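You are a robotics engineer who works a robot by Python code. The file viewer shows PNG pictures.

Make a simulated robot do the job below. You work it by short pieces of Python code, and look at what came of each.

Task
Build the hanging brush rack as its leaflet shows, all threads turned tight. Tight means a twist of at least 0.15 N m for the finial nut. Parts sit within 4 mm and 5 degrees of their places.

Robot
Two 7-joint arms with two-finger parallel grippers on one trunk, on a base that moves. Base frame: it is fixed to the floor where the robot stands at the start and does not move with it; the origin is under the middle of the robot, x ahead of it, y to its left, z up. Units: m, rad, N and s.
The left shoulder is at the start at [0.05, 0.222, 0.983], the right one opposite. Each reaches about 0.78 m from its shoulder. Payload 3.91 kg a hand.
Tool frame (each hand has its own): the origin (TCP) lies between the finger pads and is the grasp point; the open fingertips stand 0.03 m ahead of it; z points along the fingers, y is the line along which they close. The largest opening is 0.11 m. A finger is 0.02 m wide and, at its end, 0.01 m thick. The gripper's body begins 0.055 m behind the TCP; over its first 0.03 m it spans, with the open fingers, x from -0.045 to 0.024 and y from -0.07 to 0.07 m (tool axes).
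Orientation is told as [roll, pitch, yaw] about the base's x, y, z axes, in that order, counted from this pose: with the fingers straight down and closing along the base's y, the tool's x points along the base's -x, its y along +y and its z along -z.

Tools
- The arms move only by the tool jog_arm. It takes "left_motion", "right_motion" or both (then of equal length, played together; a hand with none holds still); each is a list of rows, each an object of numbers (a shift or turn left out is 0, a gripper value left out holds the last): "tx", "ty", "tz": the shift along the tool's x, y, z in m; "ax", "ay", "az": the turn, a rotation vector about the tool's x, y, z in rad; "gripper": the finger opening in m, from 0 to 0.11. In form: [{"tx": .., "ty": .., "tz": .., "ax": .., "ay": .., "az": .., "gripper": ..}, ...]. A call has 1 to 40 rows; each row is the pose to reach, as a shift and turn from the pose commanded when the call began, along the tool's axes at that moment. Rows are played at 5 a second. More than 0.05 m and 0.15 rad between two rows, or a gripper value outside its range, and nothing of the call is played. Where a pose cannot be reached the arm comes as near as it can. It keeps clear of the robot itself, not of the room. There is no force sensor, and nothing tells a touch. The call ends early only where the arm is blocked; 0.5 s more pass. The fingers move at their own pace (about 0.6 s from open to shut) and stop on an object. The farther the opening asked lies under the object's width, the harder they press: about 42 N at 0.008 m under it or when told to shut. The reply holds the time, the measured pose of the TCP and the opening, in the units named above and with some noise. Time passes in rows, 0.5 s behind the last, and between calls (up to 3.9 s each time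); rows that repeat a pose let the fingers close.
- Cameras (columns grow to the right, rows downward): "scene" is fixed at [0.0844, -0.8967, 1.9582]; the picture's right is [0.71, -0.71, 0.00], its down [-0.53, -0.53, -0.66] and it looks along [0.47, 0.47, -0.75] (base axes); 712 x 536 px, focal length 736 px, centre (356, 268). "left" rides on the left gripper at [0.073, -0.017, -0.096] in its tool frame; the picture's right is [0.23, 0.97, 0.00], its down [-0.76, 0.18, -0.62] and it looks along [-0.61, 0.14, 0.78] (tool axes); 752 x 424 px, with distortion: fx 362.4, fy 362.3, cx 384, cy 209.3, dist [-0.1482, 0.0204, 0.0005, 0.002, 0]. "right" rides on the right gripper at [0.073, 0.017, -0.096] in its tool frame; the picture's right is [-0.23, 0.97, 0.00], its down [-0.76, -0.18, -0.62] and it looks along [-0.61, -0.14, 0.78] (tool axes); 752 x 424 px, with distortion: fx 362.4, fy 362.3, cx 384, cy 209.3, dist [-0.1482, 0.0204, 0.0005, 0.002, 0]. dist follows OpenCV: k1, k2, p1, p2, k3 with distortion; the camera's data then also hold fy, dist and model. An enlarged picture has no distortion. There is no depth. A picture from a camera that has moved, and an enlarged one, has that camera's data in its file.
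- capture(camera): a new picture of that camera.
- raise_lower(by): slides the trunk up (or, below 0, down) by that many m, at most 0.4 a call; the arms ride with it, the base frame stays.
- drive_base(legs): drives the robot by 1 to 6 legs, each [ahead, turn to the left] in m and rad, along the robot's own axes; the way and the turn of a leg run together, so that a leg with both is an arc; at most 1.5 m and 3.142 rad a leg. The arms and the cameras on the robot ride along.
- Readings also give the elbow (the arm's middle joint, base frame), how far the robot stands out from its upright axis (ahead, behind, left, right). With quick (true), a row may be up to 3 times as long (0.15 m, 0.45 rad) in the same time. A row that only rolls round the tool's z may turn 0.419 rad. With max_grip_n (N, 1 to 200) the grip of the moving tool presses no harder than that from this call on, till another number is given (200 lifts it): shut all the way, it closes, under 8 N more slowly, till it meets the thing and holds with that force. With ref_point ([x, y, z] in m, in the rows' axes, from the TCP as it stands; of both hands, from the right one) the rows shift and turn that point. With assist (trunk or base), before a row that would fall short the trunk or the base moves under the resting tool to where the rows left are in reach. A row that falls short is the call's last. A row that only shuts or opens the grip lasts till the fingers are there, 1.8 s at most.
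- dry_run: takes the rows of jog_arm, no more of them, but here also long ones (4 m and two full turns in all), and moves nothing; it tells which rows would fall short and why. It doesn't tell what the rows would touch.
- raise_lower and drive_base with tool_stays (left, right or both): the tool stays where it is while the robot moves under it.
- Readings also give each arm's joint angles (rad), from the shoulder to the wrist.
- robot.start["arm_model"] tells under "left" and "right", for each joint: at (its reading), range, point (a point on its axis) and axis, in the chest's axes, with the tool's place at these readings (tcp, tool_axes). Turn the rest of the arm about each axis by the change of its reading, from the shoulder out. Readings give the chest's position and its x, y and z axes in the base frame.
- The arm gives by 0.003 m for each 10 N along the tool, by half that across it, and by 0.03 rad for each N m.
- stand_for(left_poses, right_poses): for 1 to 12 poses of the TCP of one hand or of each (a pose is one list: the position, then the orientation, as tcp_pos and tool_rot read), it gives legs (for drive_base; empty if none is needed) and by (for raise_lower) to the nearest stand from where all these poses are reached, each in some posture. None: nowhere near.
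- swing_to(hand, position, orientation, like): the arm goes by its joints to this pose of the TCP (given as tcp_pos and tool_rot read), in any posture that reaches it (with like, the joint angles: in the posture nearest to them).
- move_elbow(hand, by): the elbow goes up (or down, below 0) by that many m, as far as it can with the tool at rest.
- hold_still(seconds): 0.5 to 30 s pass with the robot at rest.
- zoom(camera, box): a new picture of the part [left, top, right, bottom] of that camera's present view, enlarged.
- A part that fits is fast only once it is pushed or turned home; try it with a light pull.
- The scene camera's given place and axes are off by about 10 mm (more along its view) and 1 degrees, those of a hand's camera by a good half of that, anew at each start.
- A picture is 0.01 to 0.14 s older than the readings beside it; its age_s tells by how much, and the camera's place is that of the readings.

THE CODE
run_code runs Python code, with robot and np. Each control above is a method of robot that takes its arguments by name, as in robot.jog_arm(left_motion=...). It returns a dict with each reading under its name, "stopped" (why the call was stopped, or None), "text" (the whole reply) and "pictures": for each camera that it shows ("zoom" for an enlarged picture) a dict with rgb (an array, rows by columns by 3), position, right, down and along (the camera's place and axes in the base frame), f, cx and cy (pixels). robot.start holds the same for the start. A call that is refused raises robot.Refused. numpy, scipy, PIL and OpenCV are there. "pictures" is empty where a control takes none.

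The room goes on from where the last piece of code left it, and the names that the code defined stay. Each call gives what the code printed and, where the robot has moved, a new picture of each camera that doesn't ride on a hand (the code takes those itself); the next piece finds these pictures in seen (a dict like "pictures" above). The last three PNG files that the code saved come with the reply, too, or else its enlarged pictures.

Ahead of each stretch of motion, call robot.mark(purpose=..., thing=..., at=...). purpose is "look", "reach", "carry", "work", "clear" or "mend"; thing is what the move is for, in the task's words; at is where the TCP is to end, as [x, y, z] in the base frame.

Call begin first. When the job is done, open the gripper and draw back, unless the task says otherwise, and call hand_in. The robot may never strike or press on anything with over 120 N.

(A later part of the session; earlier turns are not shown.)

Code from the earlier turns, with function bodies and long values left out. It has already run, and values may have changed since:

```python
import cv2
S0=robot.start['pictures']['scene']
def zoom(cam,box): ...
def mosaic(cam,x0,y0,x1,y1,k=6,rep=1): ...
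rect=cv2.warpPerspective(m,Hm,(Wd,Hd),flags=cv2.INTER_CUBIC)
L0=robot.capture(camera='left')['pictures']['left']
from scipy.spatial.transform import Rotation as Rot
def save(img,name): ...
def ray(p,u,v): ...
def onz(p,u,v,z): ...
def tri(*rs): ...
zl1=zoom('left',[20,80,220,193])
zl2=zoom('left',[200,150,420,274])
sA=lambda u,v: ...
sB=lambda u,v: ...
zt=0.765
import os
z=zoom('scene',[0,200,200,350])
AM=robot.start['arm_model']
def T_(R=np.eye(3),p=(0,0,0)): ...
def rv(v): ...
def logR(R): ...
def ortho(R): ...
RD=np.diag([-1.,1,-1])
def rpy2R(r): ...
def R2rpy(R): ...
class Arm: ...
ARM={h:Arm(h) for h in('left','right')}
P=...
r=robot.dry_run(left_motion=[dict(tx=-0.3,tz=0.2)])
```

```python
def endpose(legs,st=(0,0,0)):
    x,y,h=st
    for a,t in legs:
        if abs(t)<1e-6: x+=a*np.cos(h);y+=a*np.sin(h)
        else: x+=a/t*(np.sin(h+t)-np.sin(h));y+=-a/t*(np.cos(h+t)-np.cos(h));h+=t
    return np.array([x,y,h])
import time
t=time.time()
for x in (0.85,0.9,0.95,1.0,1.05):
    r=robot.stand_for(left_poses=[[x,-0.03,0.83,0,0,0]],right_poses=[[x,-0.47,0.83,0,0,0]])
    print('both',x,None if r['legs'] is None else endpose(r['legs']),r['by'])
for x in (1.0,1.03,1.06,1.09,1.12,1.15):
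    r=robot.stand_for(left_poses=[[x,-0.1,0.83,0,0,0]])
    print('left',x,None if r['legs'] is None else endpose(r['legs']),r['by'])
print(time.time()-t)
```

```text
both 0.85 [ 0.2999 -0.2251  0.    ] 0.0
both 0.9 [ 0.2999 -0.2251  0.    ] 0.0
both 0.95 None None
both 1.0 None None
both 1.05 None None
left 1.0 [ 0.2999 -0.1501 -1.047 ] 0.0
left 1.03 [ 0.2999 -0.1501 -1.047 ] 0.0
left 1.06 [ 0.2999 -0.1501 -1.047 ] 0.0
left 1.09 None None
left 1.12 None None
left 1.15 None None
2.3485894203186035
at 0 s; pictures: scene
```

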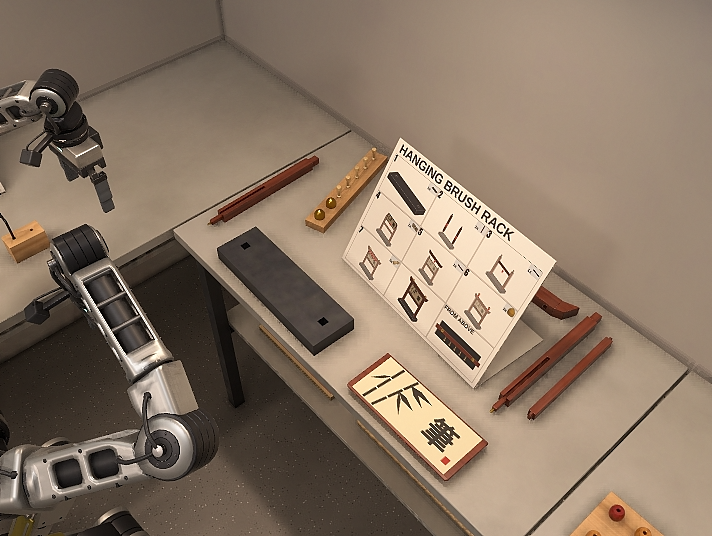

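```python
sM=lambda u,v:(330+u/6,125+v/6)
zt=0.763
BL=onz(S0,*sM(70,806),zt);BR=onz(S0,*sM(864,1584),zt);e=(BR-BL)/np.linalg.norm(BR-BL)
def onplane(p,u,v,p0,n):
    o,d=ray(p,u,v);return o+d*((p0-o)@n)/(d@n)
TL=onplane(S0,*sM(421,77),BL,e);TR=onplane(S0,*sM(1360,817),BR,e)
print(BL,BR,TL,TR,onz(S0,*sM(1281,1291),zt))
def big(cam,cx,cy,w,k=2):
    h=w*(536/712 if cam=='scene' else 424/752)
    z=zoom(cam,[cx-w/2,cy-h/2,cx+w/2,cy+h/2]);return z
ims=[]
for c in [(217,217),(312,162),(498,405),(533,413),(603,330),(560,305)]:
    z=big('scene',*c,59.3);ims.append(z['rgb'])
save(np.vstack([np.hstack(ims[:2]),np.hstack(ims[2:4]),np.hstack(ims[4:])]),'a.png')
ims=[]
for c in [(326,208),(345,186),(352,385),(447,474)]:
    z=big('scene',*c,59.3);ims.append(z['rgb'])
save(np.vstack([np.hstack(ims[:2]),np.hstack(ims[2:4])]),'b.png')
z=big('scene',420,400,200)
save(cv2.resize(rect[900:1290,20:1470],None,fx=1.35,fy=1.35,interpolation=cv2.INTER_CUBIC),'c.png')
```

```text
[ 0.8246 -0.1147  0.763 ] [ 0.7706 -0.5273  0.763 ] [ 0.9745 -0.1343  1.0238] [ 0.9207 -0.547   1.0216] [ 0.9568 -0.5539  0.763 ]
at 0 s; pictures: a.png, b.png, c.png
```

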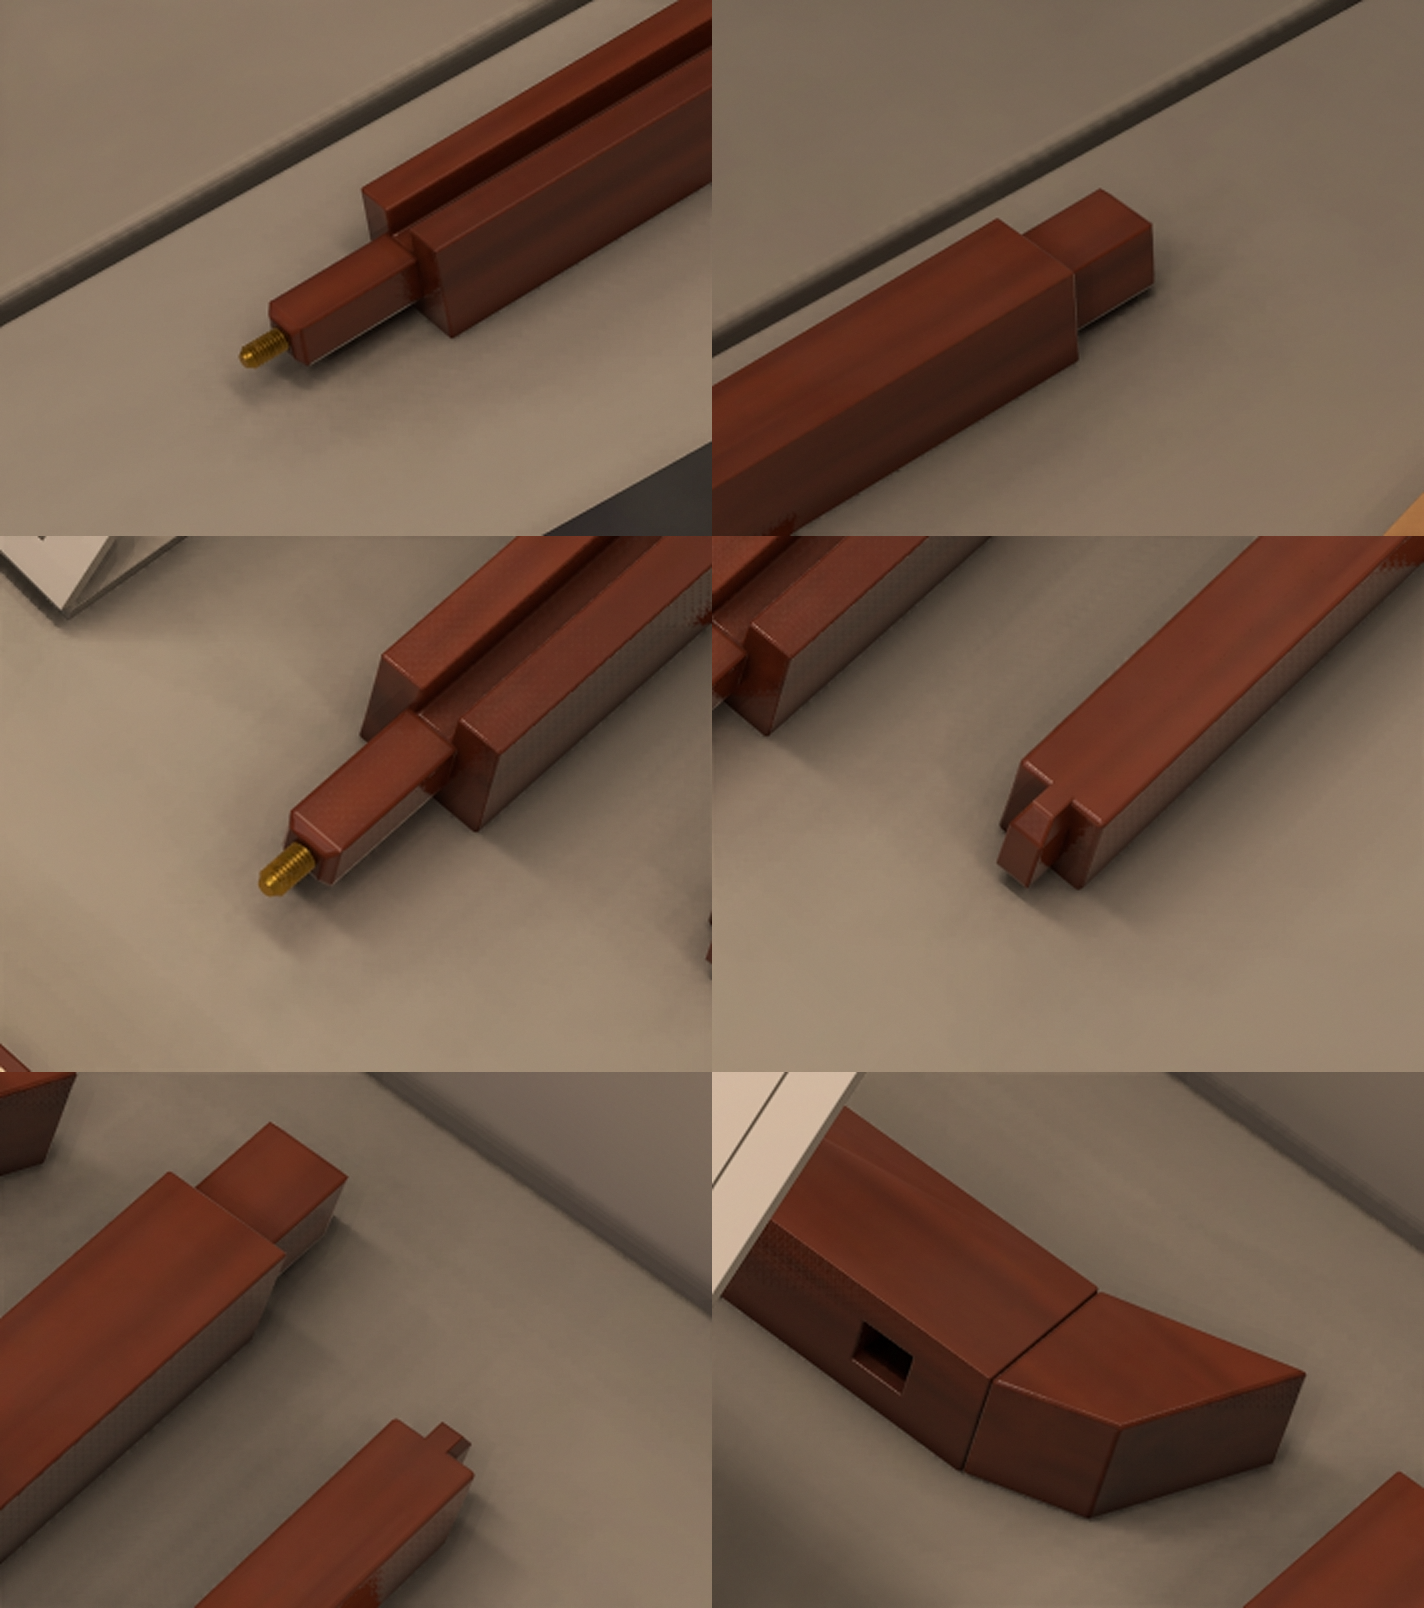

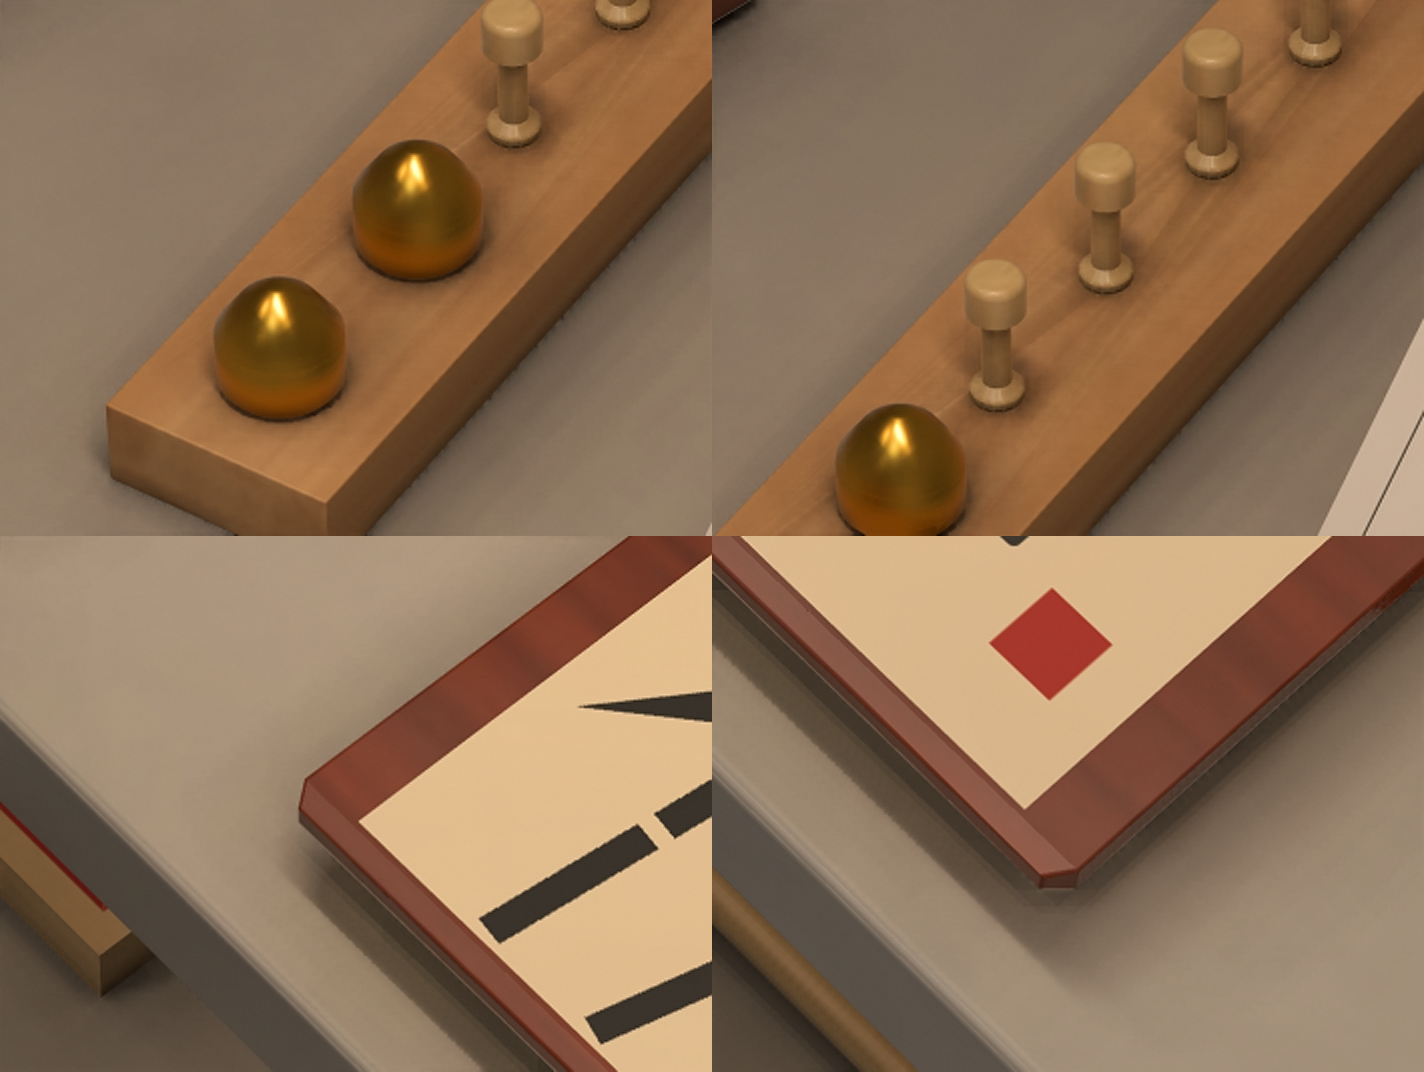

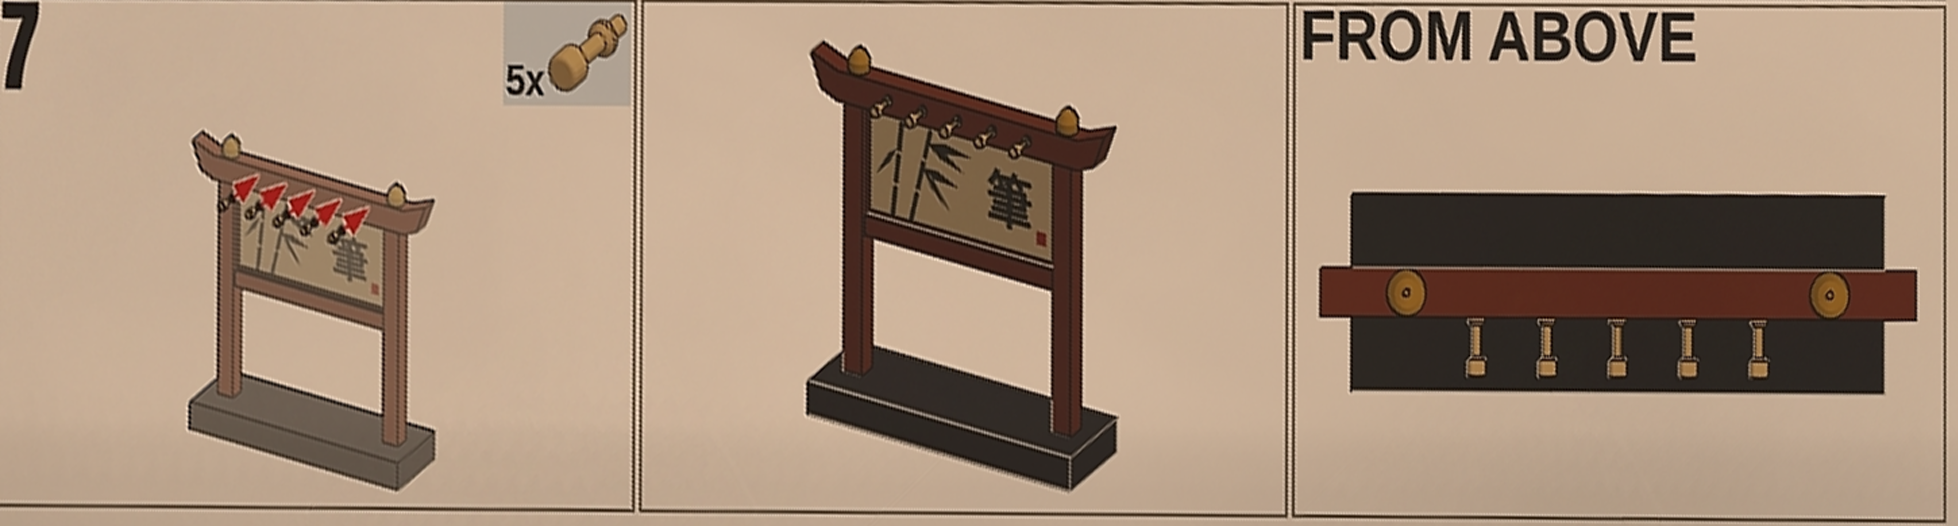

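```python
a=zoom('left',[0,105,110,167]);b=zoom('right',[230,250,350,318])
save(np.vstack([a['rgb'],b['rgb']]),'a.png')
def avgzoom(cam,box,n=6):
    zs=[zoom(cam,box) for _ in range(n)];z=dict(zs[0]);z['rgb']=np.mean([q['rgb'] for q in zs],0).round().astype(np.uint8);return z
def bigav(cam,cx,cy,w,n=4):
    h=w*(536/712 if cam=='scene' else 424/752)
    return avgzoom(cam,[cx-w/2,cy-h/2,cx+w/2,cy+h/2],n)
ims=[bigav('scene',*c,w)['rgb'] for c,w in [((532,272),30),((503,270),50),((387,228),50),((533,413),25)]]
save(np.vstack([np.hstack(ims[:2]),np.hstack(ims[2:4])]),'b.png')
ims=[bigav('scene',*c,w)['rgb'] for c,w in [((245.7,245.8),25),((323,321.5),25),((484,445),30),((609,340),25)]]
save(np.vstack([np.hstack(ims[:2]),np.hstack(ims[2:4])]),'c.png')
```

```text
at 0 s; pictures: a.png, b.png, c.png
```

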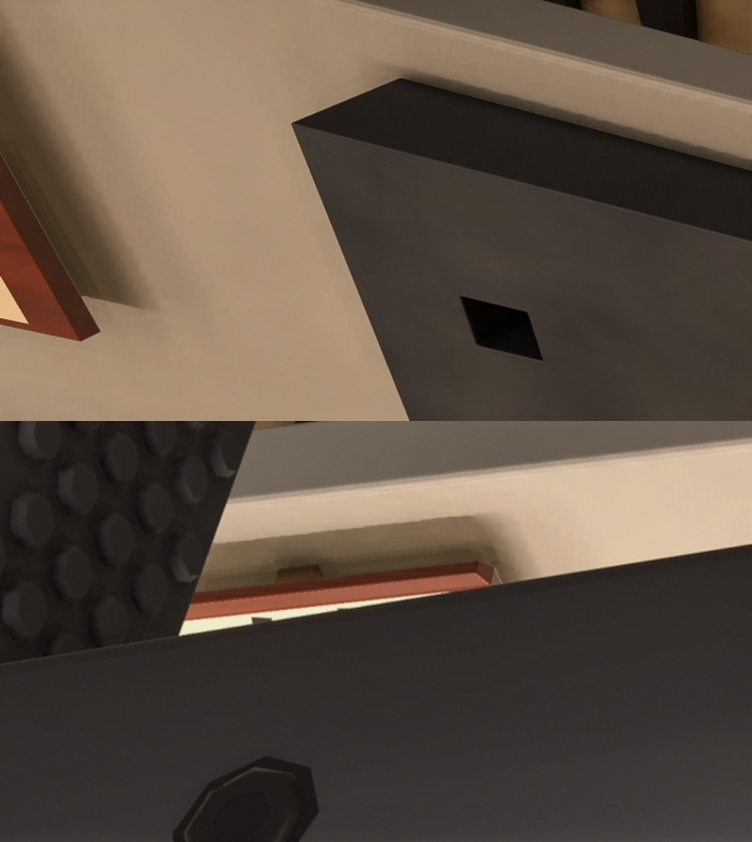

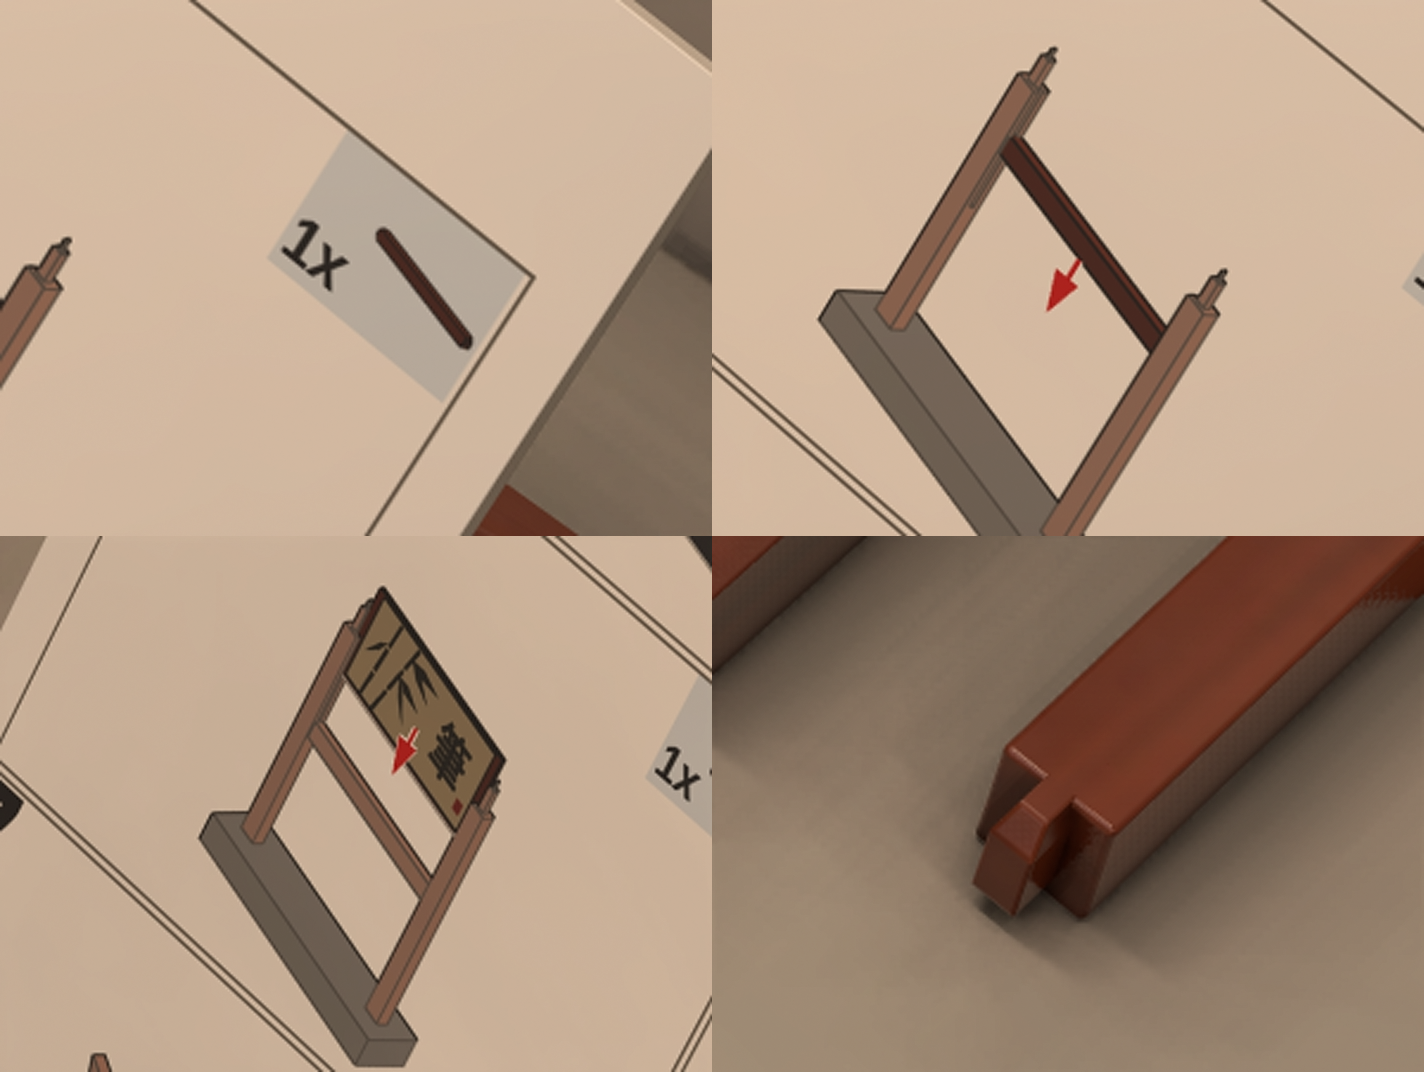

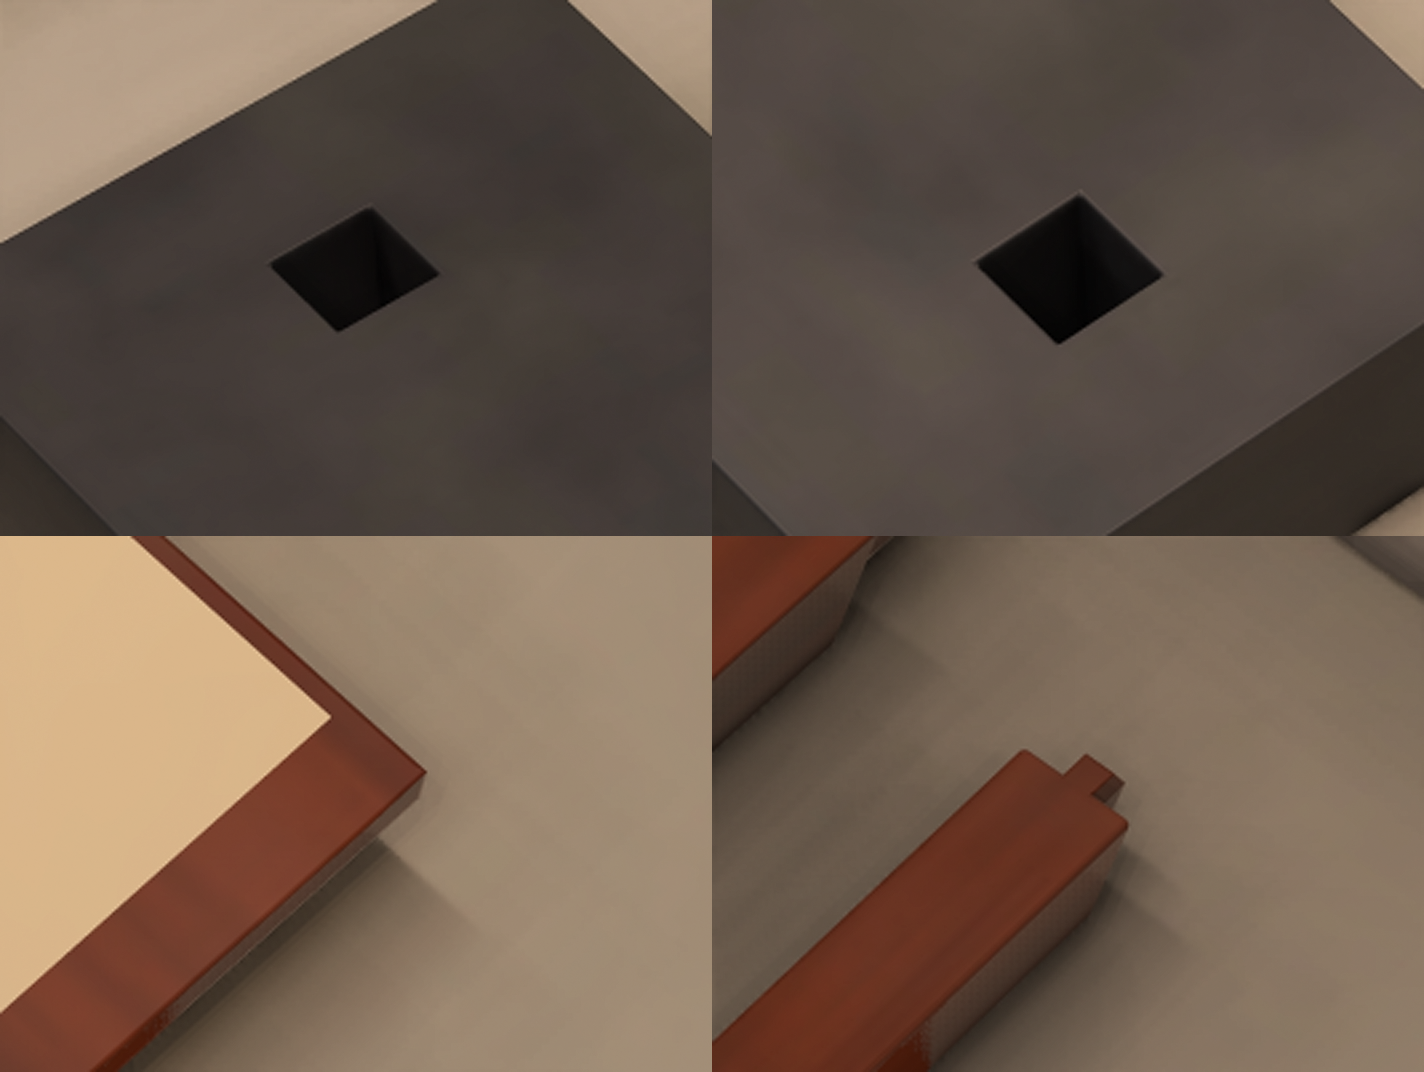

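```python
print('panel TL',tri(ray(S0,*sB(318,497)),ray(a,80,341)), 'pic TL',tri(ray(S0,*sB(335,523)),ray(a,28,323)),'under',tri(ray(S0,*sB(318,497)),ray(a,100,331)))
print('panel near left',tri(ray(S0,*sB(76,682)),ray(b,485,165)))
def zpix(c,w,u,v): # pixel in a big() picture of the scene -> scene pixel
    return c[0]+(u-356)*w/712, c[1]+(v-268)*w/712
zb=0.796
for c,pts in [((245.7,245.8),[(270,264),(371,206),(440,274),(338,332)]),((323,321.5),[(975-712,263),(1080-712,191),(1164-712,274),(1058-712,345)])]:
    Q=np.array([onz(S0,*zpix(c,25,*p),zb) for p in pts]);print(Q.mean(0),np.linalg.norm(Q-np.roll(Q,1,0),axis=1))
c=(312,162);Q=np.array([onz(S0,*zpix(c,59.3,u-712,v),0.763+h) for u,v,h in [(998,218,.024),(1075,272,.024),(1078,359,0),(1100,188,.020),(1152,223,.020),(1154,283,.004),(1024,232,.02)]]);print(Q)
c=(603,330);Q=np.array([onz(S0,*zpix(c,59.3,u,v-1072),0.763+h) for u,v,h in [(170,1171,.024),(286,1254,.024),(270,1121,.020),(348,1177,.020),(197,1187,.02)]]);print(Q)
c=(498,405);Q=np.array([onz(S0,*zpix(c,59.3,u,v-536),0.763+h) for u,v,h in [(384,655,.024),(422,685,.024),(463,721,.024),(500,753,.024),(478,831,0),(411,711,.0175),(455,750,.0175),(293,816,.0175),(339,853,.0175),(268,885,.012)]]);print(Q)
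c=(533,413);Q=np.array([onz(S0,*zpix(c,25,u-712,v-536),0.763+h) for u,v,h in [(1010,746,.02),(1047,775,.02),(1074,798,.02),(1114,831,.02),(1082,917,0),(1022,803,.02),(1042,819,.02),(973,883,0),(1013,915,0)]]);print(Q)
```

```text
panel TL (array([ 0.7104, -0.3627,  0.782 ]), [0.0038, 0.0038]) pic TL (array([ 0.7067, -0.3737,  0.7823]), [0.0038, 0.0038]) under (array([ 0.7109, -0.3614,  0.7777]), [0.0023, 0.0023])
panel near left (array([ 0.6042, -0.3566,  0.7778]), [0.0003, 0.0003])
[0.6852 0.0386 0.796 ] [0.0092 0.0093 0.0092 0.0093]
[ 0.6626 -0.2284  0.796 ] [0.0093 0.0095 0.0094 0.0094]
[[0.9815 0.1692 0.787 ]
 [0.9812 0.1458 0.787 ]
 [0.9816 0.1469 0.763 ]
 [1.0057 0.165  0.783 ]
 [1.0057 0.1494 0.783 ]
 [1.0056 0.1496 0.767 ]
 [0.9854 0.1658 0.783 ]]
[[ 1.0508 -0.5883  0.787 ]
 [ 1.0496 -0.6116  0.787 ]
 [ 1.075  -0.5933  0.783 ]
 [ 1.0741 -0.6091  0.783 ]
 [ 1.0544 -0.5924  0.783 ]]
[[ 0.7851 -0.574   0.787 ]
 [ 0.785  -0.5814  0.787 ]
 [ 0.7843 -0.5897  0.787 ]
 [ 0.7837 -0.5971  0.787 ]
 [ 0.7845 -0.597   0.763 ]
 [ 0.7839 -0.5813  0.7805]
 [ 0.7832 -0.5903  0.7805]
 [ 0.7565 -0.5799  0.7805]
 [ 0.7563 -0.5888  0.7805]
 [ 0.7474 -0.5831  0.775 ]]
[[ 0.7958 -0.636   0.783 ]
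 [ 0.7958 -0.639   0.783 ]
 [ 0.7956 -0.6412  0.783 ]
 [ 0.7955 -0.6444  0.783 ]
 [ 0.801  -0.6423  0.763 ]
 [ 0.793  -0.639   0.783 ]
 [ 0.793  -0.6406  0.783 ]
 [ 0.798  -0.6359  0.763 ]
 [ 0.7979 -0.6391  0.763 ]]
at 0 s; pictures: none, as the robot has not moved
```

```python
open('/workdir/kin.py','w').write('''
import numpy as np, cv2
from scipy.spatial.transform import Rotation as Rot, Slerp
RNG=np.array([[-1.15192,2.96706],[-0.40143,2.56563],[-2.56563,2.56563],[0.03491,2.51327],[-2.86234,2.86234],[-2.00713,2.00713],[-3.00197,3.00197]])
RD=np.diag([-1.,1,-1]); E0=np.array([0.02,0,-0.2976]);F0=np.array([-0.02,0,-0.288]);LT=0.19
def T_(R=np.eye(3),p=(0,0,0)):
    T=np.eye(4);T[:3,:3]=R;T[:3,3]=p;return T
def rv(v): return cv2.Rodrigues(np.array(v,float))[0]
def Rx(a): return rv([a,0,0])
def Ry(a): return rv([0,a,0])
def Rz(a): return rv([0,0,a])
def unit(v): v=np.array(v,float);return v/np.linalg.norm(v,axis=-1,keepdims=True)
def inv(T): return T_(T[:3,:3].T,-T[:3,:3].T@T[:3,3])
def SX(h): return 1 if h=='left' else -1
def chestT(st): return T_(Rz(st[2]),[st[0],st[1],st[3]])
def fk(h,q):
    s=SX(h);S=np.array([0.05,0.2222*s,0]);R3=Ry(-q[0])@Rx(s*q[1])@Rz(s*q[2]);E=S+R3@E0;R4=R3@Ry(-q[3]);W=E+R4@F0
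    R=R4@Rz(s*q[4])@Ry(-q[5])@Rz(s*q[6])@RD
    return T_(R,W+R[:,2]*LT),S,E,W
def wrap(a): return (a+np.pi)%(2*np.pi)-np.pi
PSI=np.radians(np.arange(-30,181,5.))
def ikall(h,Tc,psi=PSI,marg=0.0):
    "Tc in chest frame. psi: 0 elbow down, 90 out, 180 up. returns list of (psi,q,E,margin)"
    s=SX(h);S=np.array([0.05,0.2222*s,0]);W=Tc[:3,3]-Tc[:3,2]*LT;d=W-S;D=np.linalg.norm(d)
    a,b=np.linalg.norm(E0),np.linalg.norm(F0)
    c=(D*D-a*a-b*b)/(2*a*b)
    if abs(c)>1:return []
    q4=np.arccos(c)+np.arctan2(.02,.2976)+np.arctan2(.02,.288)
    if q4>RNG[3,1]-marg:return []
    R4l=Ry(-q4);w0=unit(E0+R4l@F0);al=E0@w0;p0=E0-al*w0;rr=np.linalg.norm(p0);p0/=rr
    u=d/D;dn=unit(np.array([0,0,-1.])+u*u[2]);out=np.cross(u,dn)*s
    p=np.cos(psi)[:,None]*dn+np.sin(psi)[:,None]*out
    A=np.stack([np.tile(u,(len(psi),1)),p,np.cross(u,p)],2);B=np.stack([w0,p0,np.cross(w0,p0)],1)
    R3=A@B.T;E=S+al*u+rr*p
    e=Rot.from_matrix(R3).as_euler('YXZ');w=Rot.from_matrix((R3@R4l).transpose(0,2,1)@Tc[:3,:3]@RD).as_euler('ZYZ')
    res=[]
    for e_ in (e,np.stack([e[:,0]+np.pi,np.pi-e[:,1],e[:,2]+np.pi],1)):
        for w_ in (w,np.stack([w[:,0]+np.pi,-w[:,1],w[:,2]+np.pi],1)):
            q=wrap(np.stack([-e_[:,0],s*e_[:,1],s*e_[:,2],np.full(len(psi),q4),s*w_[:,0],-w_[:,1],s*w_[:,2]],1))
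            m=np.minimum(q-RNG[:,0],RNG[:,1]-q);m[:,3]=RNG[3,1]-q4;m=m.min(1)
            for i in np.nonzero(m>marg)[0]:res.append((psi[i],q[i],E[i],m[i]))
    return res
def psiof(h,q):
    T,S,E,W=fk(h,q);u=unit(W-S);dn=unit(np.array([0,0,-1.])+u*u[2]);out=np.cross(u,dn)*SX(h)
    return np.arctan2((E-S)@out,(E-S)@dn)%(2*np.pi)
def handsph(h,w=0.11):
    L=[(0,0,-.19,.055),(0,0,-.14,.042),(0,0,-.11,.042),(-.035,0,-.10,.028),(.08,-.017*SX(h),-.105,.034),(.05,-.01*SX(h),-.12,.018)]
    for y in(-.052,-.02,.02,.052):
        for x in(-.027,.008):L.append((x,y,-.073,.02))
    for sg in(1,-1):
        for z in(-.045,-.03,-.015):L.append((0,sg*(w/2+.010),z,.013))
        for z in(0,.012,.021):L.append((0,sg*(w/2+.005),z,.009))
    return np.array(L)
def armsph(h,Tw,Ew,st,w=0.11):
    S=(chestT(st)@[0.05,0.2222*SX(h),0,1])[:3];W=Tw[:3,3]-Tw[:3,2]*LT
    L=[np.r_[S,.07],np.r_[Ew,.065]]+[np.r_[S+(Ew-S)*t,.052] for t in(.2,.35,.5,.65,.8)]+[np.r_[Ew+(W-Ew)*t,.047] for t in(.2,.32,.44,.56,.68,.8,.9)]
    H=handsph(h,w).copy();H[:,:3]=H[:,:3]@Tw[:3,:3].T+Tw[:3,3]
    return np.vstack([L,H])
def boxd(P,b):
    T,hs=b;q=np.abs((P[:,:3]-T[:3,3])@T[:3,:3])-hs
    return np.linalg.norm(np.maximum(q,0),axis=1)+np.minimum(q.max(1),0)-(P[:,3] if P.shape[1]>3 else 0)
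def clear(P,env,skip=()):
    best=(9,None,None)
    for k,b in env.items():
        if k in skip:continue
        d=boxd(P,b);i=d.argmin()
        if d[i]<best[0]:best=(round(float(d[i]),4),k,int(i))
    return best
''')
exec(open('/workdir/kin.py').read())
for h in('left','right'):
    q=np.array(robot.start[h+'_joint angles']);T,S,E,W=fk(h,q);print(T[:3,3],E,np.degrees(psiof(h,q)))
    for r in ikall(h,T,np.array([psiof(h,q)])):print(r)
print('left table z',tri(ray(S0,200*112/712*0+ (112-356)*200/712+100,275+(106-268)*200/712),ray(L0,641,41)))
ZT=0.763
def box(c,hs,R=np.eye(3)): return (T_(R,c),np.array(hs,float))
ENV={}
ENV['table']=box([0.865,-0.5,ZT-0.02],[0.285,1.5,0.02],Rz(-0.063))
ENV['ltable']=box([0.3,0.55,ZT-0.02],[0.9,0.3,0.02],Rz(-0.063))
ENV['wall']=box([1.122+0.1,-0.38,1.2],[0.1,2,1],Rz(-0.058))
up=unit(TL-BL);ee=unit(BL-BR);ENV['leaf']=box((BL+BR+TL+TR)/4,[0.003,0.209,0.151],np.stack([np.cross(ee,up),ee,up],1))
ENV['base']=box([0.674,-0.095,0.78],[0.051,0.169,0.0165],Rz(-0.0847))
ENV['holder']=box([0.982,0.024,0.773],[0.143,0.025,0.01],Rz(0.233))
ENV['pegs']=box([0.982,0.024,0.80],[0.13,0.012,0.015],Rz(0.233))
ENV['block']=box([0.35,0.40,0.85],[0.05,0.04,0.09])
HL=np.array([0.6852,0.0386,0.796]);HR=np.array([0.6626,-0.2284,0.796]);RR=Rz(-0.0847)
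POST={'L':box(HL+[0,0,.153],[.012,.012,.153],RR),'R':box(HR+[0,0,.153],[.012,.012,.153],RR)}
def postT(top,bot): # frame: origin at lower shoulder, z to the top, x = groove normal
    z=unit(np.array(top)-bot);x=np.array([0,0,1.]);return T_(np.stack([x,np.cross(z,x),z],1),bot)
PL=postT([0.7155,0.165,0.775],np.array([0.9815,0.1575,0.775]));PR=postT([0.7845,-0.5855,0.775],np.array([1.0502,-0.600,0.775]))
def postgoal(H,side): # side +1: groove faces +u
    x=RR[:,1]*side;z=np.array([0,0,1.]);return T_(np.stack([x,np.cross(z,x),z],1),H)
def postgrasp(a,s,flip): # tool in post frame
    z=np.array([-np.cos(a),0,-np.sin(a)]);x=np.array([-np.sin(a),0,np.cos(a)])*(-1 if flip else 1)
    tip=0.03*np.cos(a)+0.008*np.sin(a)
    p=np.array([-0.012+0.0035+tip,0,s]);p[2]+=p[0]*np.tan(a)
    return T_(np.stack([x,np.cross(z,x),z],1),p)
def summ(h,Tw,st,env,w=0.03,skip=('table',),psis=(50,70,90,110,130)):
    out=[]
    for psi,q,E,m in ikall(h,inv(chestT(st))@Tw,np.radians(psis)):
        Ew=(chestT(st)@np.r_[E,1])[:3];c=clear(armsph(h,Tw,Ew,st,w),env,skip)
        out.append(f"   psi{np.degrees(psi):.0f} {np.round(q,2)} m{m:.2f} {c}")
    return '\n'.join(sorted(out))
st=(0.27,-0.21,-0.06,1.10)
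for flip,a in((0,0.55),(1,0.78)):
    G=postgrasp(a,0.20,flip)
    for h,P0,Pg,ex in(('left',PL,postgoal(HR,1),{'pL':POST['L']}),('right',PR,postgoal(HL,-1),{})):
        print(h,flip,a,'pick');print(summ(h,P0@G,st,ENV,psis=(70,90,110)));print(' place');print(summ(h,Pg@G,st,{**ENV,**ex},psis=(70,90,110)))
```

```text
[0.4521 0.1467 0.0795] [0.2746 0.3433 0.1545] 97.04954082443224
(np.float64(1.6938340249349948), array([ 2.175 ,  0.485 , -1.593 ,  1.304 ,  2.0386, -1.95  ,  0.9056]), array([0.2746, 0.3433, 0.1545]), np.float64(0.0571299999999999))
(np.float64(1.6938340249349948), array([ 2.175,  0.485, -1.593,  1.304, -1.103,  1.95 , -2.236]), array([0.2746, 0.3433, 0.1545]), np.float64(0.0571299999999999))
[ 0.2997 -0.1637  0.054 ] [ 0.2494 -0.4146  0.1105] 84.26219650318617
left table z (array([0.3853, 0.3998, 0.8022]), [0.0049, 0.0049])
left 0 0.55 pick
   psi110 [ 1.64  1.31 -2.13  1.79  1.01 -0.65  0.85] m0.43 (0.03, 'ltable', 33)
   psi110 [ 1.64  1.31 -2.13  1.79 -2.13  0.65 -2.29] m0.43 (0.03, 'ltable', 33)
   psi70 [ 0.2   1.07 -0.31  1.79  0.86 -1.1   0.42] m0.72 (0.03, 'ltable', 33)
   psi70 [ 0.2   1.07 -0.31  1.79 -2.29  1.1  -2.72] m0.28 (0.03, 'ltable', 33)
   psi90 [ 0.6   1.29 -0.91  1.79  0.96 -0.88  0.63] m0.72 (0.03, 'ltable', 33)
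   psi90 [ 0.6   1.29 -0.91  1.79 -2.18  0.88 -2.52] m0.49 (0.03, 'ltable', 33)
 place
   psi110 [ 2.02  0.81 -2.08  2.    2.73 -0.53  1.98] m0.13 (-0.0085, 'pL', 12)
   psi110 [ 2.02  0.81 -2.08  2.   -0.41  0.53 -1.17] m0.48 (-0.0085, 'pL', 12)
   psi110 [-1.13  2.33  1.06  2.    2.73 -0.53  1.98] m0.03 (-0.0085, 'pL', 12)
   psi110 [-1.13  2.33  1.06  2.   -0.41  0.53 -1.17] m0.03 (-0.0085, 'pL', 12)
   psi70 [ 1.17  0.81 -1.05  2.    1.91 -0.98  2.57] m0.44 (-0.0155, 'pL', 12)
   psi70 [ 1.17  0.81 -1.05  2.   -1.23  0.98 -0.58] m0.51 (-0.0155, 'pL', 12)
   psi90 [ 1.59  0.88 -1.57  2.    2.22 -0.72  2.38] m0.51 (-0.0172, 'pL', 12)
   psi90 [ 1.59  0.88 -1.57  2.   -0.92  0.72 -0.76] m0.51 (-0.0172, 'pL', 12)
right 0 0.55 pick
   psi110 [ 1.53  0.9  -1.99  1.38  1.24 -0.65  0.72] m0.57 (-0.0155, 'leaf', 26)
   psi110 [ 1.53  0.9  -1.99  1.38 -1.9   0.65 -2.42] m0.57 (-0.0155, 'leaf', 26)
   psi70 [ 0.85  0.85 -0.92  1.38  0.89 -1.05  0.44] m0.96 (-0.0155, 'leaf', 26)
   psi70 [ 0.85  0.85 -0.92  1.38 -2.25  1.05 -2.71] m0.30 (-0.0155, 'leaf', 26)
   psi90 [ 1.17  0.93 -1.44  1.38  1.07 -0.86  0.59] m1.13 (-0.0155, 'leaf', 26)
   psi90 [ 1.17  0.93 -1.44  1.38 -2.07  0.86 -2.55] m0.45 (-0.0155, 'leaf', 26)
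 place
   psi110 [ 1.81 -0.05 -1.82  1.45  2.12 -0.35  2.83] m0.17 (0.1926, 'base', 33)
   psi110 [ 1.81 -0.05 -1.82  1.45 -1.02  0.35 -0.31] m0.35 (0.1926, 'base', 33)
   psi70 [ 1.36 -0.06 -1.3   1.45 -1.7   0.8  -0.14] m0.34 (0.1926, 'base', 33)
   psi90 [ 1.58 -0.02 -1.56  1.45 -1.44  0.57 -0.14] m0.38 (0.1926, 'base', 33)
left 1 0.78 pick
   psi110 [ 1.38  1.39 -1.97  1.88  0.44 -0.53 -1.87] m0.60 (0.0301, 'ltable', 39)
   psi110 [ 1.38  1.39 -1.97  1.88 -2.7   0.53  1.27] m0.16 (0.0301, 'ltable', 39)
   psi70 [-0.07  1.03 -0.12  1.88  0.65 -0.84 -2.65] m0.35 (0.0301, 'ltable', 39)
   psi70 [-0.07  1.03 -0.12  1.88 -2.49  0.84  0.49] m0.37 (0.0301, 'ltable', 39)
   psi90 [ 0.16  1.29 -0.55  1.88  0.61 -0.67 -2.31] m0.63 (0.0301, 'ltable', 39)
   psi90 [ 0.16  1.29 -0.55  1.88 -2.53  0.67  0.83] m0.33 (0.0301, 'ltable', 39)
 place
   psi110 [ 2.07  0.73 -2.    1.98  2.4  -0.69 -0.76] m0.46 (0.0291, 'pL', 11)
   psi110 [ 2.07  0.73 -2.    1.98 -0.74  0.69  2.39] m0.54 (0.0291, 'pL', 11)
   psi110 [-1.07  2.41  1.14  1.98  2.4  -0.69 -0.76] m0.08 (0.0291, 'pL', 11)
   psi110 [-1.07  2.41  1.14  1.98 -0.74  0.69  2.39] m0.08 (0.0291, 'pL', 11)
   psi70 [ 1.3   0.71 -1.08  1.98  1.8  -1.2  -0.39] m0.54 (-0.0078, 'pL', 11)
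   psi70 [ 1.3   0.71 -1.08  1.98 -1.35  1.2   2.75] m0.25 (-0.0078, 'pL', 11)
   psi90 [ 1.68  0.79 -1.54  1.98  2.04 -0.92 -0.51] m0.54 (0.0056, 'pL', 11)
   psi90 [ 1.68  0.79 -1.54  1.98 -1.1   0.92  2.63] m0.37 (0.0056, 'pL', 11)
right 1 0.78 pick
   psi110 [ 1.45  0.99 -1.99  1.52  0.68 -0.51 -1.95] m0.58 (0.0047, 'leaf', 21)
   psi110 [ 1.45  0.99 -1.99  1.52 -2.47  0.51  1.2 ] m0.40 (0.0047, 'leaf', 21)
   psi70 [ 0.66  0.9  -0.81  1.52  0.66 -0.83 -2.56] m0.44 (0.0047, 'leaf', 21)
   psi70 [ 0.66  0.9  -0.81  1.52 -2.48  0.83  0.58] m0.38 (0.0047, 'leaf', 21)
   psi90 [ 1.02  1.01 -1.36  1.52  0.71 -0.67 -2.28] m0.72 (0.0047, 'leaf', 21)
   psi90 [ 1.02  1.01 -1.36  1.52 -2.44  0.67  0.86] m0.43 (0.0047, 'leaf', 21)
 place
   psi110 [ 1.86 -0.14 -1.75  1.31  2.07 -0.66 -0.23] m0.26 (0.194, 'base', 33)
   psi110 [ 1.86 -0.14 -1.75  1.31 -1.07  0.66  2.92] m0.09 (0.194, 'base', 33)
   psi70 [ 1.44 -0.17 -1.25  1.31  1.44 -1.08 -0.12] m0.23 (0.194, 'base', 33)
   psi90 [ 1.65 -0.13 -1.5   1.31  1.72 -0.86 -0.13] m0.27 (0.194, 'base', 33)
at 0 s; pictures: none, as the robot has not moved
```

```python
def proj(p,X):
    X=np.atleast_2d(X)-p['position'];z=X@p['along'];x=X@p['right']/z;y=X@p['down']/z
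    if 'dist' in p:
        k1,k2,p1,p2,_=p['dist'];r=x*x+y*y;f=1+k1*r+k2*r*r
        x,y=x*f+2*p1*x*y+p2*(r+2*x*x),y*f+p1*(r+2*y*y)+2*p2*x*y
    return np.stack([x*p['f']+p['cx'],y*p.get('fy',p['f'])+p['cy']],1)
zb_=big('scene',560,305,59.3)
Q=np.array([onz(zb_,u-712,v-1072,ZT+h) for u,v,h in [(772,1218,.025),(993,1380,.025),(848,1106,.025),(1098,1290,.025),(962,1469,0),(722,1297,0),(1119,1427,.025),(1305,1374,.025),(1089,1517,0),(882,1357,.0125)]]);print(Q)
z=zoom('scene',[10,110,130,215]);im=z['rgb'].copy()
TLh=T_(rpy2R(robot.start['left_tool_rot']),robot.start['left_tcp_pos'])
for s in handsph('left'):
    c=TLh[:3,:3]@s[:3]+TLh[:3,3];u=proj(z,c)[0];r=s[3]*z['f']/((c-z['position'])@z['along']);cv2.circle(im,tuple(int(x) for x in u),int(r),(0,255,0),1)
for p in [L0['position'],TLh[:3,3]+[0,-.055,-.03],TLh[:3,3]+[0,.055,-.03]]:cv2.circle(im,tuple(int(x) for x in proj(z,p)[0]),3,(255,0,0),-1)
save(im,'a.png')
bd=unit(Q[1]-Q[0]+Q[3]-Q[2]+Q[4]-Q[5])*-1;bd[2]=0;bu=np.array([bd[1],-bd[0],0]);print(bd)
BC=Q[9]+bd*0.134+bu*0.014;print(BC)
res=[]
for sx,sy,sh in [(x,y,h) for x in(0.28,0.30) for y in(-0.2,-0.3,-0.4,-0.5) for h in(0.3,0.6,0.9,1.2)]:
  for off in(0,0.05,0.1):
    best=(-9,)
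    for sz in(1.05,1.15,1.23):
      for tilt in(0,0.3,0.6,0.85):
        for fl in(1,-1):
            zt_=np.array([0,0,-1.])*np.cos(tilt)+bd*np.sin(tilt);y=bu*fl;p=BC-bd*off+[0,0,-0.0125+0.004]-zt_*0.03+[0,0,0.008*np.sin(tilt)]
            Tw=T_(np.stack([np.cross(y,zt_),y,zt_],1),p);st=(sx,sy,sh,sz)
            for psi,q,E,m in ikall('right',inv(chestT(st))@Tw,np.radians([60,90,120,150,175]),0.05):
                c=clear(armsph('right',Tw,(chestT(st)@np.r_[E,1])[:3],st,0.05),ENV,('table',))
                if c[0]>best[0]:best=(c[0],c[1:],sz,tilt,fl,round(np.degrees(psi)),np.round(q,2))
    if best[0]>-0.01:print(sx,sy,sh,off,best)
```

```text
[[ 1.021  -0.4824  0.788 ]
 [ 1.0184 -0.5295  0.788 ]
 [ 1.0508 -0.477   0.788 ]
 [ 1.0471 -0.5309  0.788 ]
 [ 1.0186 -0.5291  0.763 ]
 [ 1.0204 -0.4779  0.763 ]
 [ 1.0249 -0.5503  0.788 ]
 [ 1.0565 -0.5659  0.788 ]
 [ 1.0252 -0.5503  0.763 ]
 [ 1.0192 -0.5093  0.7755]]
[0.0538 0.9986 0.    ]
[ 1.0403 -0.3763  0.7755]
0.28 -0.4 0.9 0.05 (0.009, ('wall', 26), 1.05, 0.85, 1, 60, array([ 0.46,  1.14, -0.06,  0.66,  1.85, -1.4 ,  1.64]))
0.28 -0.4 0.9 0.1 (0.0089, ('wall', 21), 1.05, 0.6, -1, 60, array([ 0.41,  1.2 ,  0.  ,  0.73,  1.61, -1.48, -1.4 ]))
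0.28 -0.4 1.2 0.05 (0.0042, ('leaf', 9), 1.05, 0.85, 1, 90, array([-0.89,  1.21,  0.84,  0.72,  2.36, -1.32,  1.49]))
0.28 -0.4 1.2 0.1 (0.0089, ('wall', 21), 1.05, 0.6, -1, 90, array([-1.1 ,  1.21,  1.06,  0.77,  2.11, -1.36, -1.54]))
0.28 -0.5 0.9 0 (0.0082, ('leaf', 10), 1.05, 0.85, 1, 90, array([ 1.07,  1.09, -1.2 ,  0.69,  2.35, -1.04,  1.75]))
0.28 -0.5 0.9 0.05 (0.0091, ('wall', 21), 1.05, 0.6, -1, 60, array([ 0.82,  1.04, -0.46,  0.78,  1.56, -1.33, -1.14]))
0.28 -0.5 0.9 0.1 (0.0089, ('wall', 21), 1.05, 0.6, -1, 60, array([ 0.64,  1.11, -0.28,  0.83,  1.58, -1.38, -1.2 ]))
0.28 -0.5 1.2 0 (0.0086, ('leaf', 10), 1.05, 0.85, 1, 90, array([-0.45,  1.33,  0.35,  0.92,  2.32, -1.04,  1.75]))
0.28 -0.5 1.2 0.05 (0.0091, ('wall', 21), 1.05, 0.6, -1, 90, array([-0.75,  1.35,  0.68,  0.99,  2.05, -1.14, -1.21]))
0.28 -0.5 1.2 0.1 (0.0089, ('wall', 21), 1.05, 0.6, -1, 60, array([-0.45,  1.13,  0.88,  0.98,  1.59, -1.44, -1.23]))
0.3 -0.3 0.9 0.1 (-0.005, ('leaf', 10), 1.05, 0.6, 1, 90, array([-0.08,  1.41,  0.03,  0.63,  2.12, -1.43,  1.49]))
0.3 -0.4 0.6 0.05 (0.009, ('wall', 26), 1.05, 0.85, 1, 60, array([ 1.06,  0.81, -0.72,  0.48,  1.87, -1.35,  1.62]))
0.3 -0.4 0.6 0.1 (0.0089, ('wall', 21), 1.05, 0.6, -1, 60, array([ 1.07,  0.88, -0.71,  0.59,  1.61, -1.43, -1.38]))
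0.3 -0.4 0.9 0 (0.0001, ('leaf', 10), 1.05, 0.85, 1, 90, array([ 0.54,  1.31, -0.66,  0.9 ,  2.33, -1.09,  1.7 ]))
0.3 -0.4 0.9 0.05 (0.009, ('wall', 26), 1.05, 0.85, 1, 60, array([ 0.19,  1.13,  0.18,  0.87,  1.83, -1.37,  1.74]))
0.3 -0.4 0.9 0.1 (0.0089, ('wall', 21), 1.05, 0.6, -1, 60, array([ 0.13,  1.18,  0.26,  0.93,  1.6 , -1.47, -1.31]))
0.3 -0.4 1.2 0.05 (0.009, ('wall', 26), 1.05, 0.85, 1, 90, array([-1.04,  1.13,  0.98,  0.91,  2.34, -1.26,  1.55]))
0.3 -0.4 1.2 0.1 (0.0089, ('wall', 21), 1.05, 0.6, -1, 60, array([-0.74,  1.03,  1.21,  0.95,  1.62, -1.54, -1.41]))
0.3 -0.5 0.6 0.05 (0.009, ('wall', 26), 1.05, 0.85, 1, 60, array([ 1.16,  0.64, -0.85,  0.43,  1.86, -1.23,  1.72]))
0.3 -0.5 0.6 0.1 (0.0089, ('wall', 21), 1.05, 0.6, -1, 60, array([ 1.16,  0.72, -0.83,  0.58,  1.59, -1.33, -1.24]))
0.3 -0.5 0.9 0 (0.0092, ('wall', 26), 1.05, 0.85, 1, 60, array([ 0.65,  1.01, -0.35,  0.89,  1.77, -1.16,  1.95]))
0.3 -0.5 0.9 0.05 (0.0091, ('wall', 21), 1.05, 0.6, -1, 60, array([ 0.64,  1.07, -0.31,  0.97,  1.54, -1.33, -1.05]))
0.3 -0.5 0.9 0.1 (0.009, ('wall', 21), 1.05, 0.3, -1, 60, array([ 0.72,  1.09, -0.37,  0.99,  1.29, -1.52, -0.96]))
0.3 -0.5 1.2 0 (0.0092, ('wall', 26), 1.05, 0.85, 1, 60, array([-0.3 ,  1.07,  0.67,  1.08,  1.77, -1.22,  1.95]))
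0.3 -0.5 1.2 0.05 (0.0091, ('wall', 21), 1.05, 0.6, -1, 60, array([-0.39,  1.1 ,  0.79,  1.14,  1.55, -1.38, -1.07]))
0.3 -0.5 1.2 0.1 (0.0089, ('wall', 21), 1.05, 0.6, -1, 60, array([-0.55,  1.06,  0.97,  1.13,  1.58, -1.43, -1.16]))
at 0 s; pictures: a.png
```

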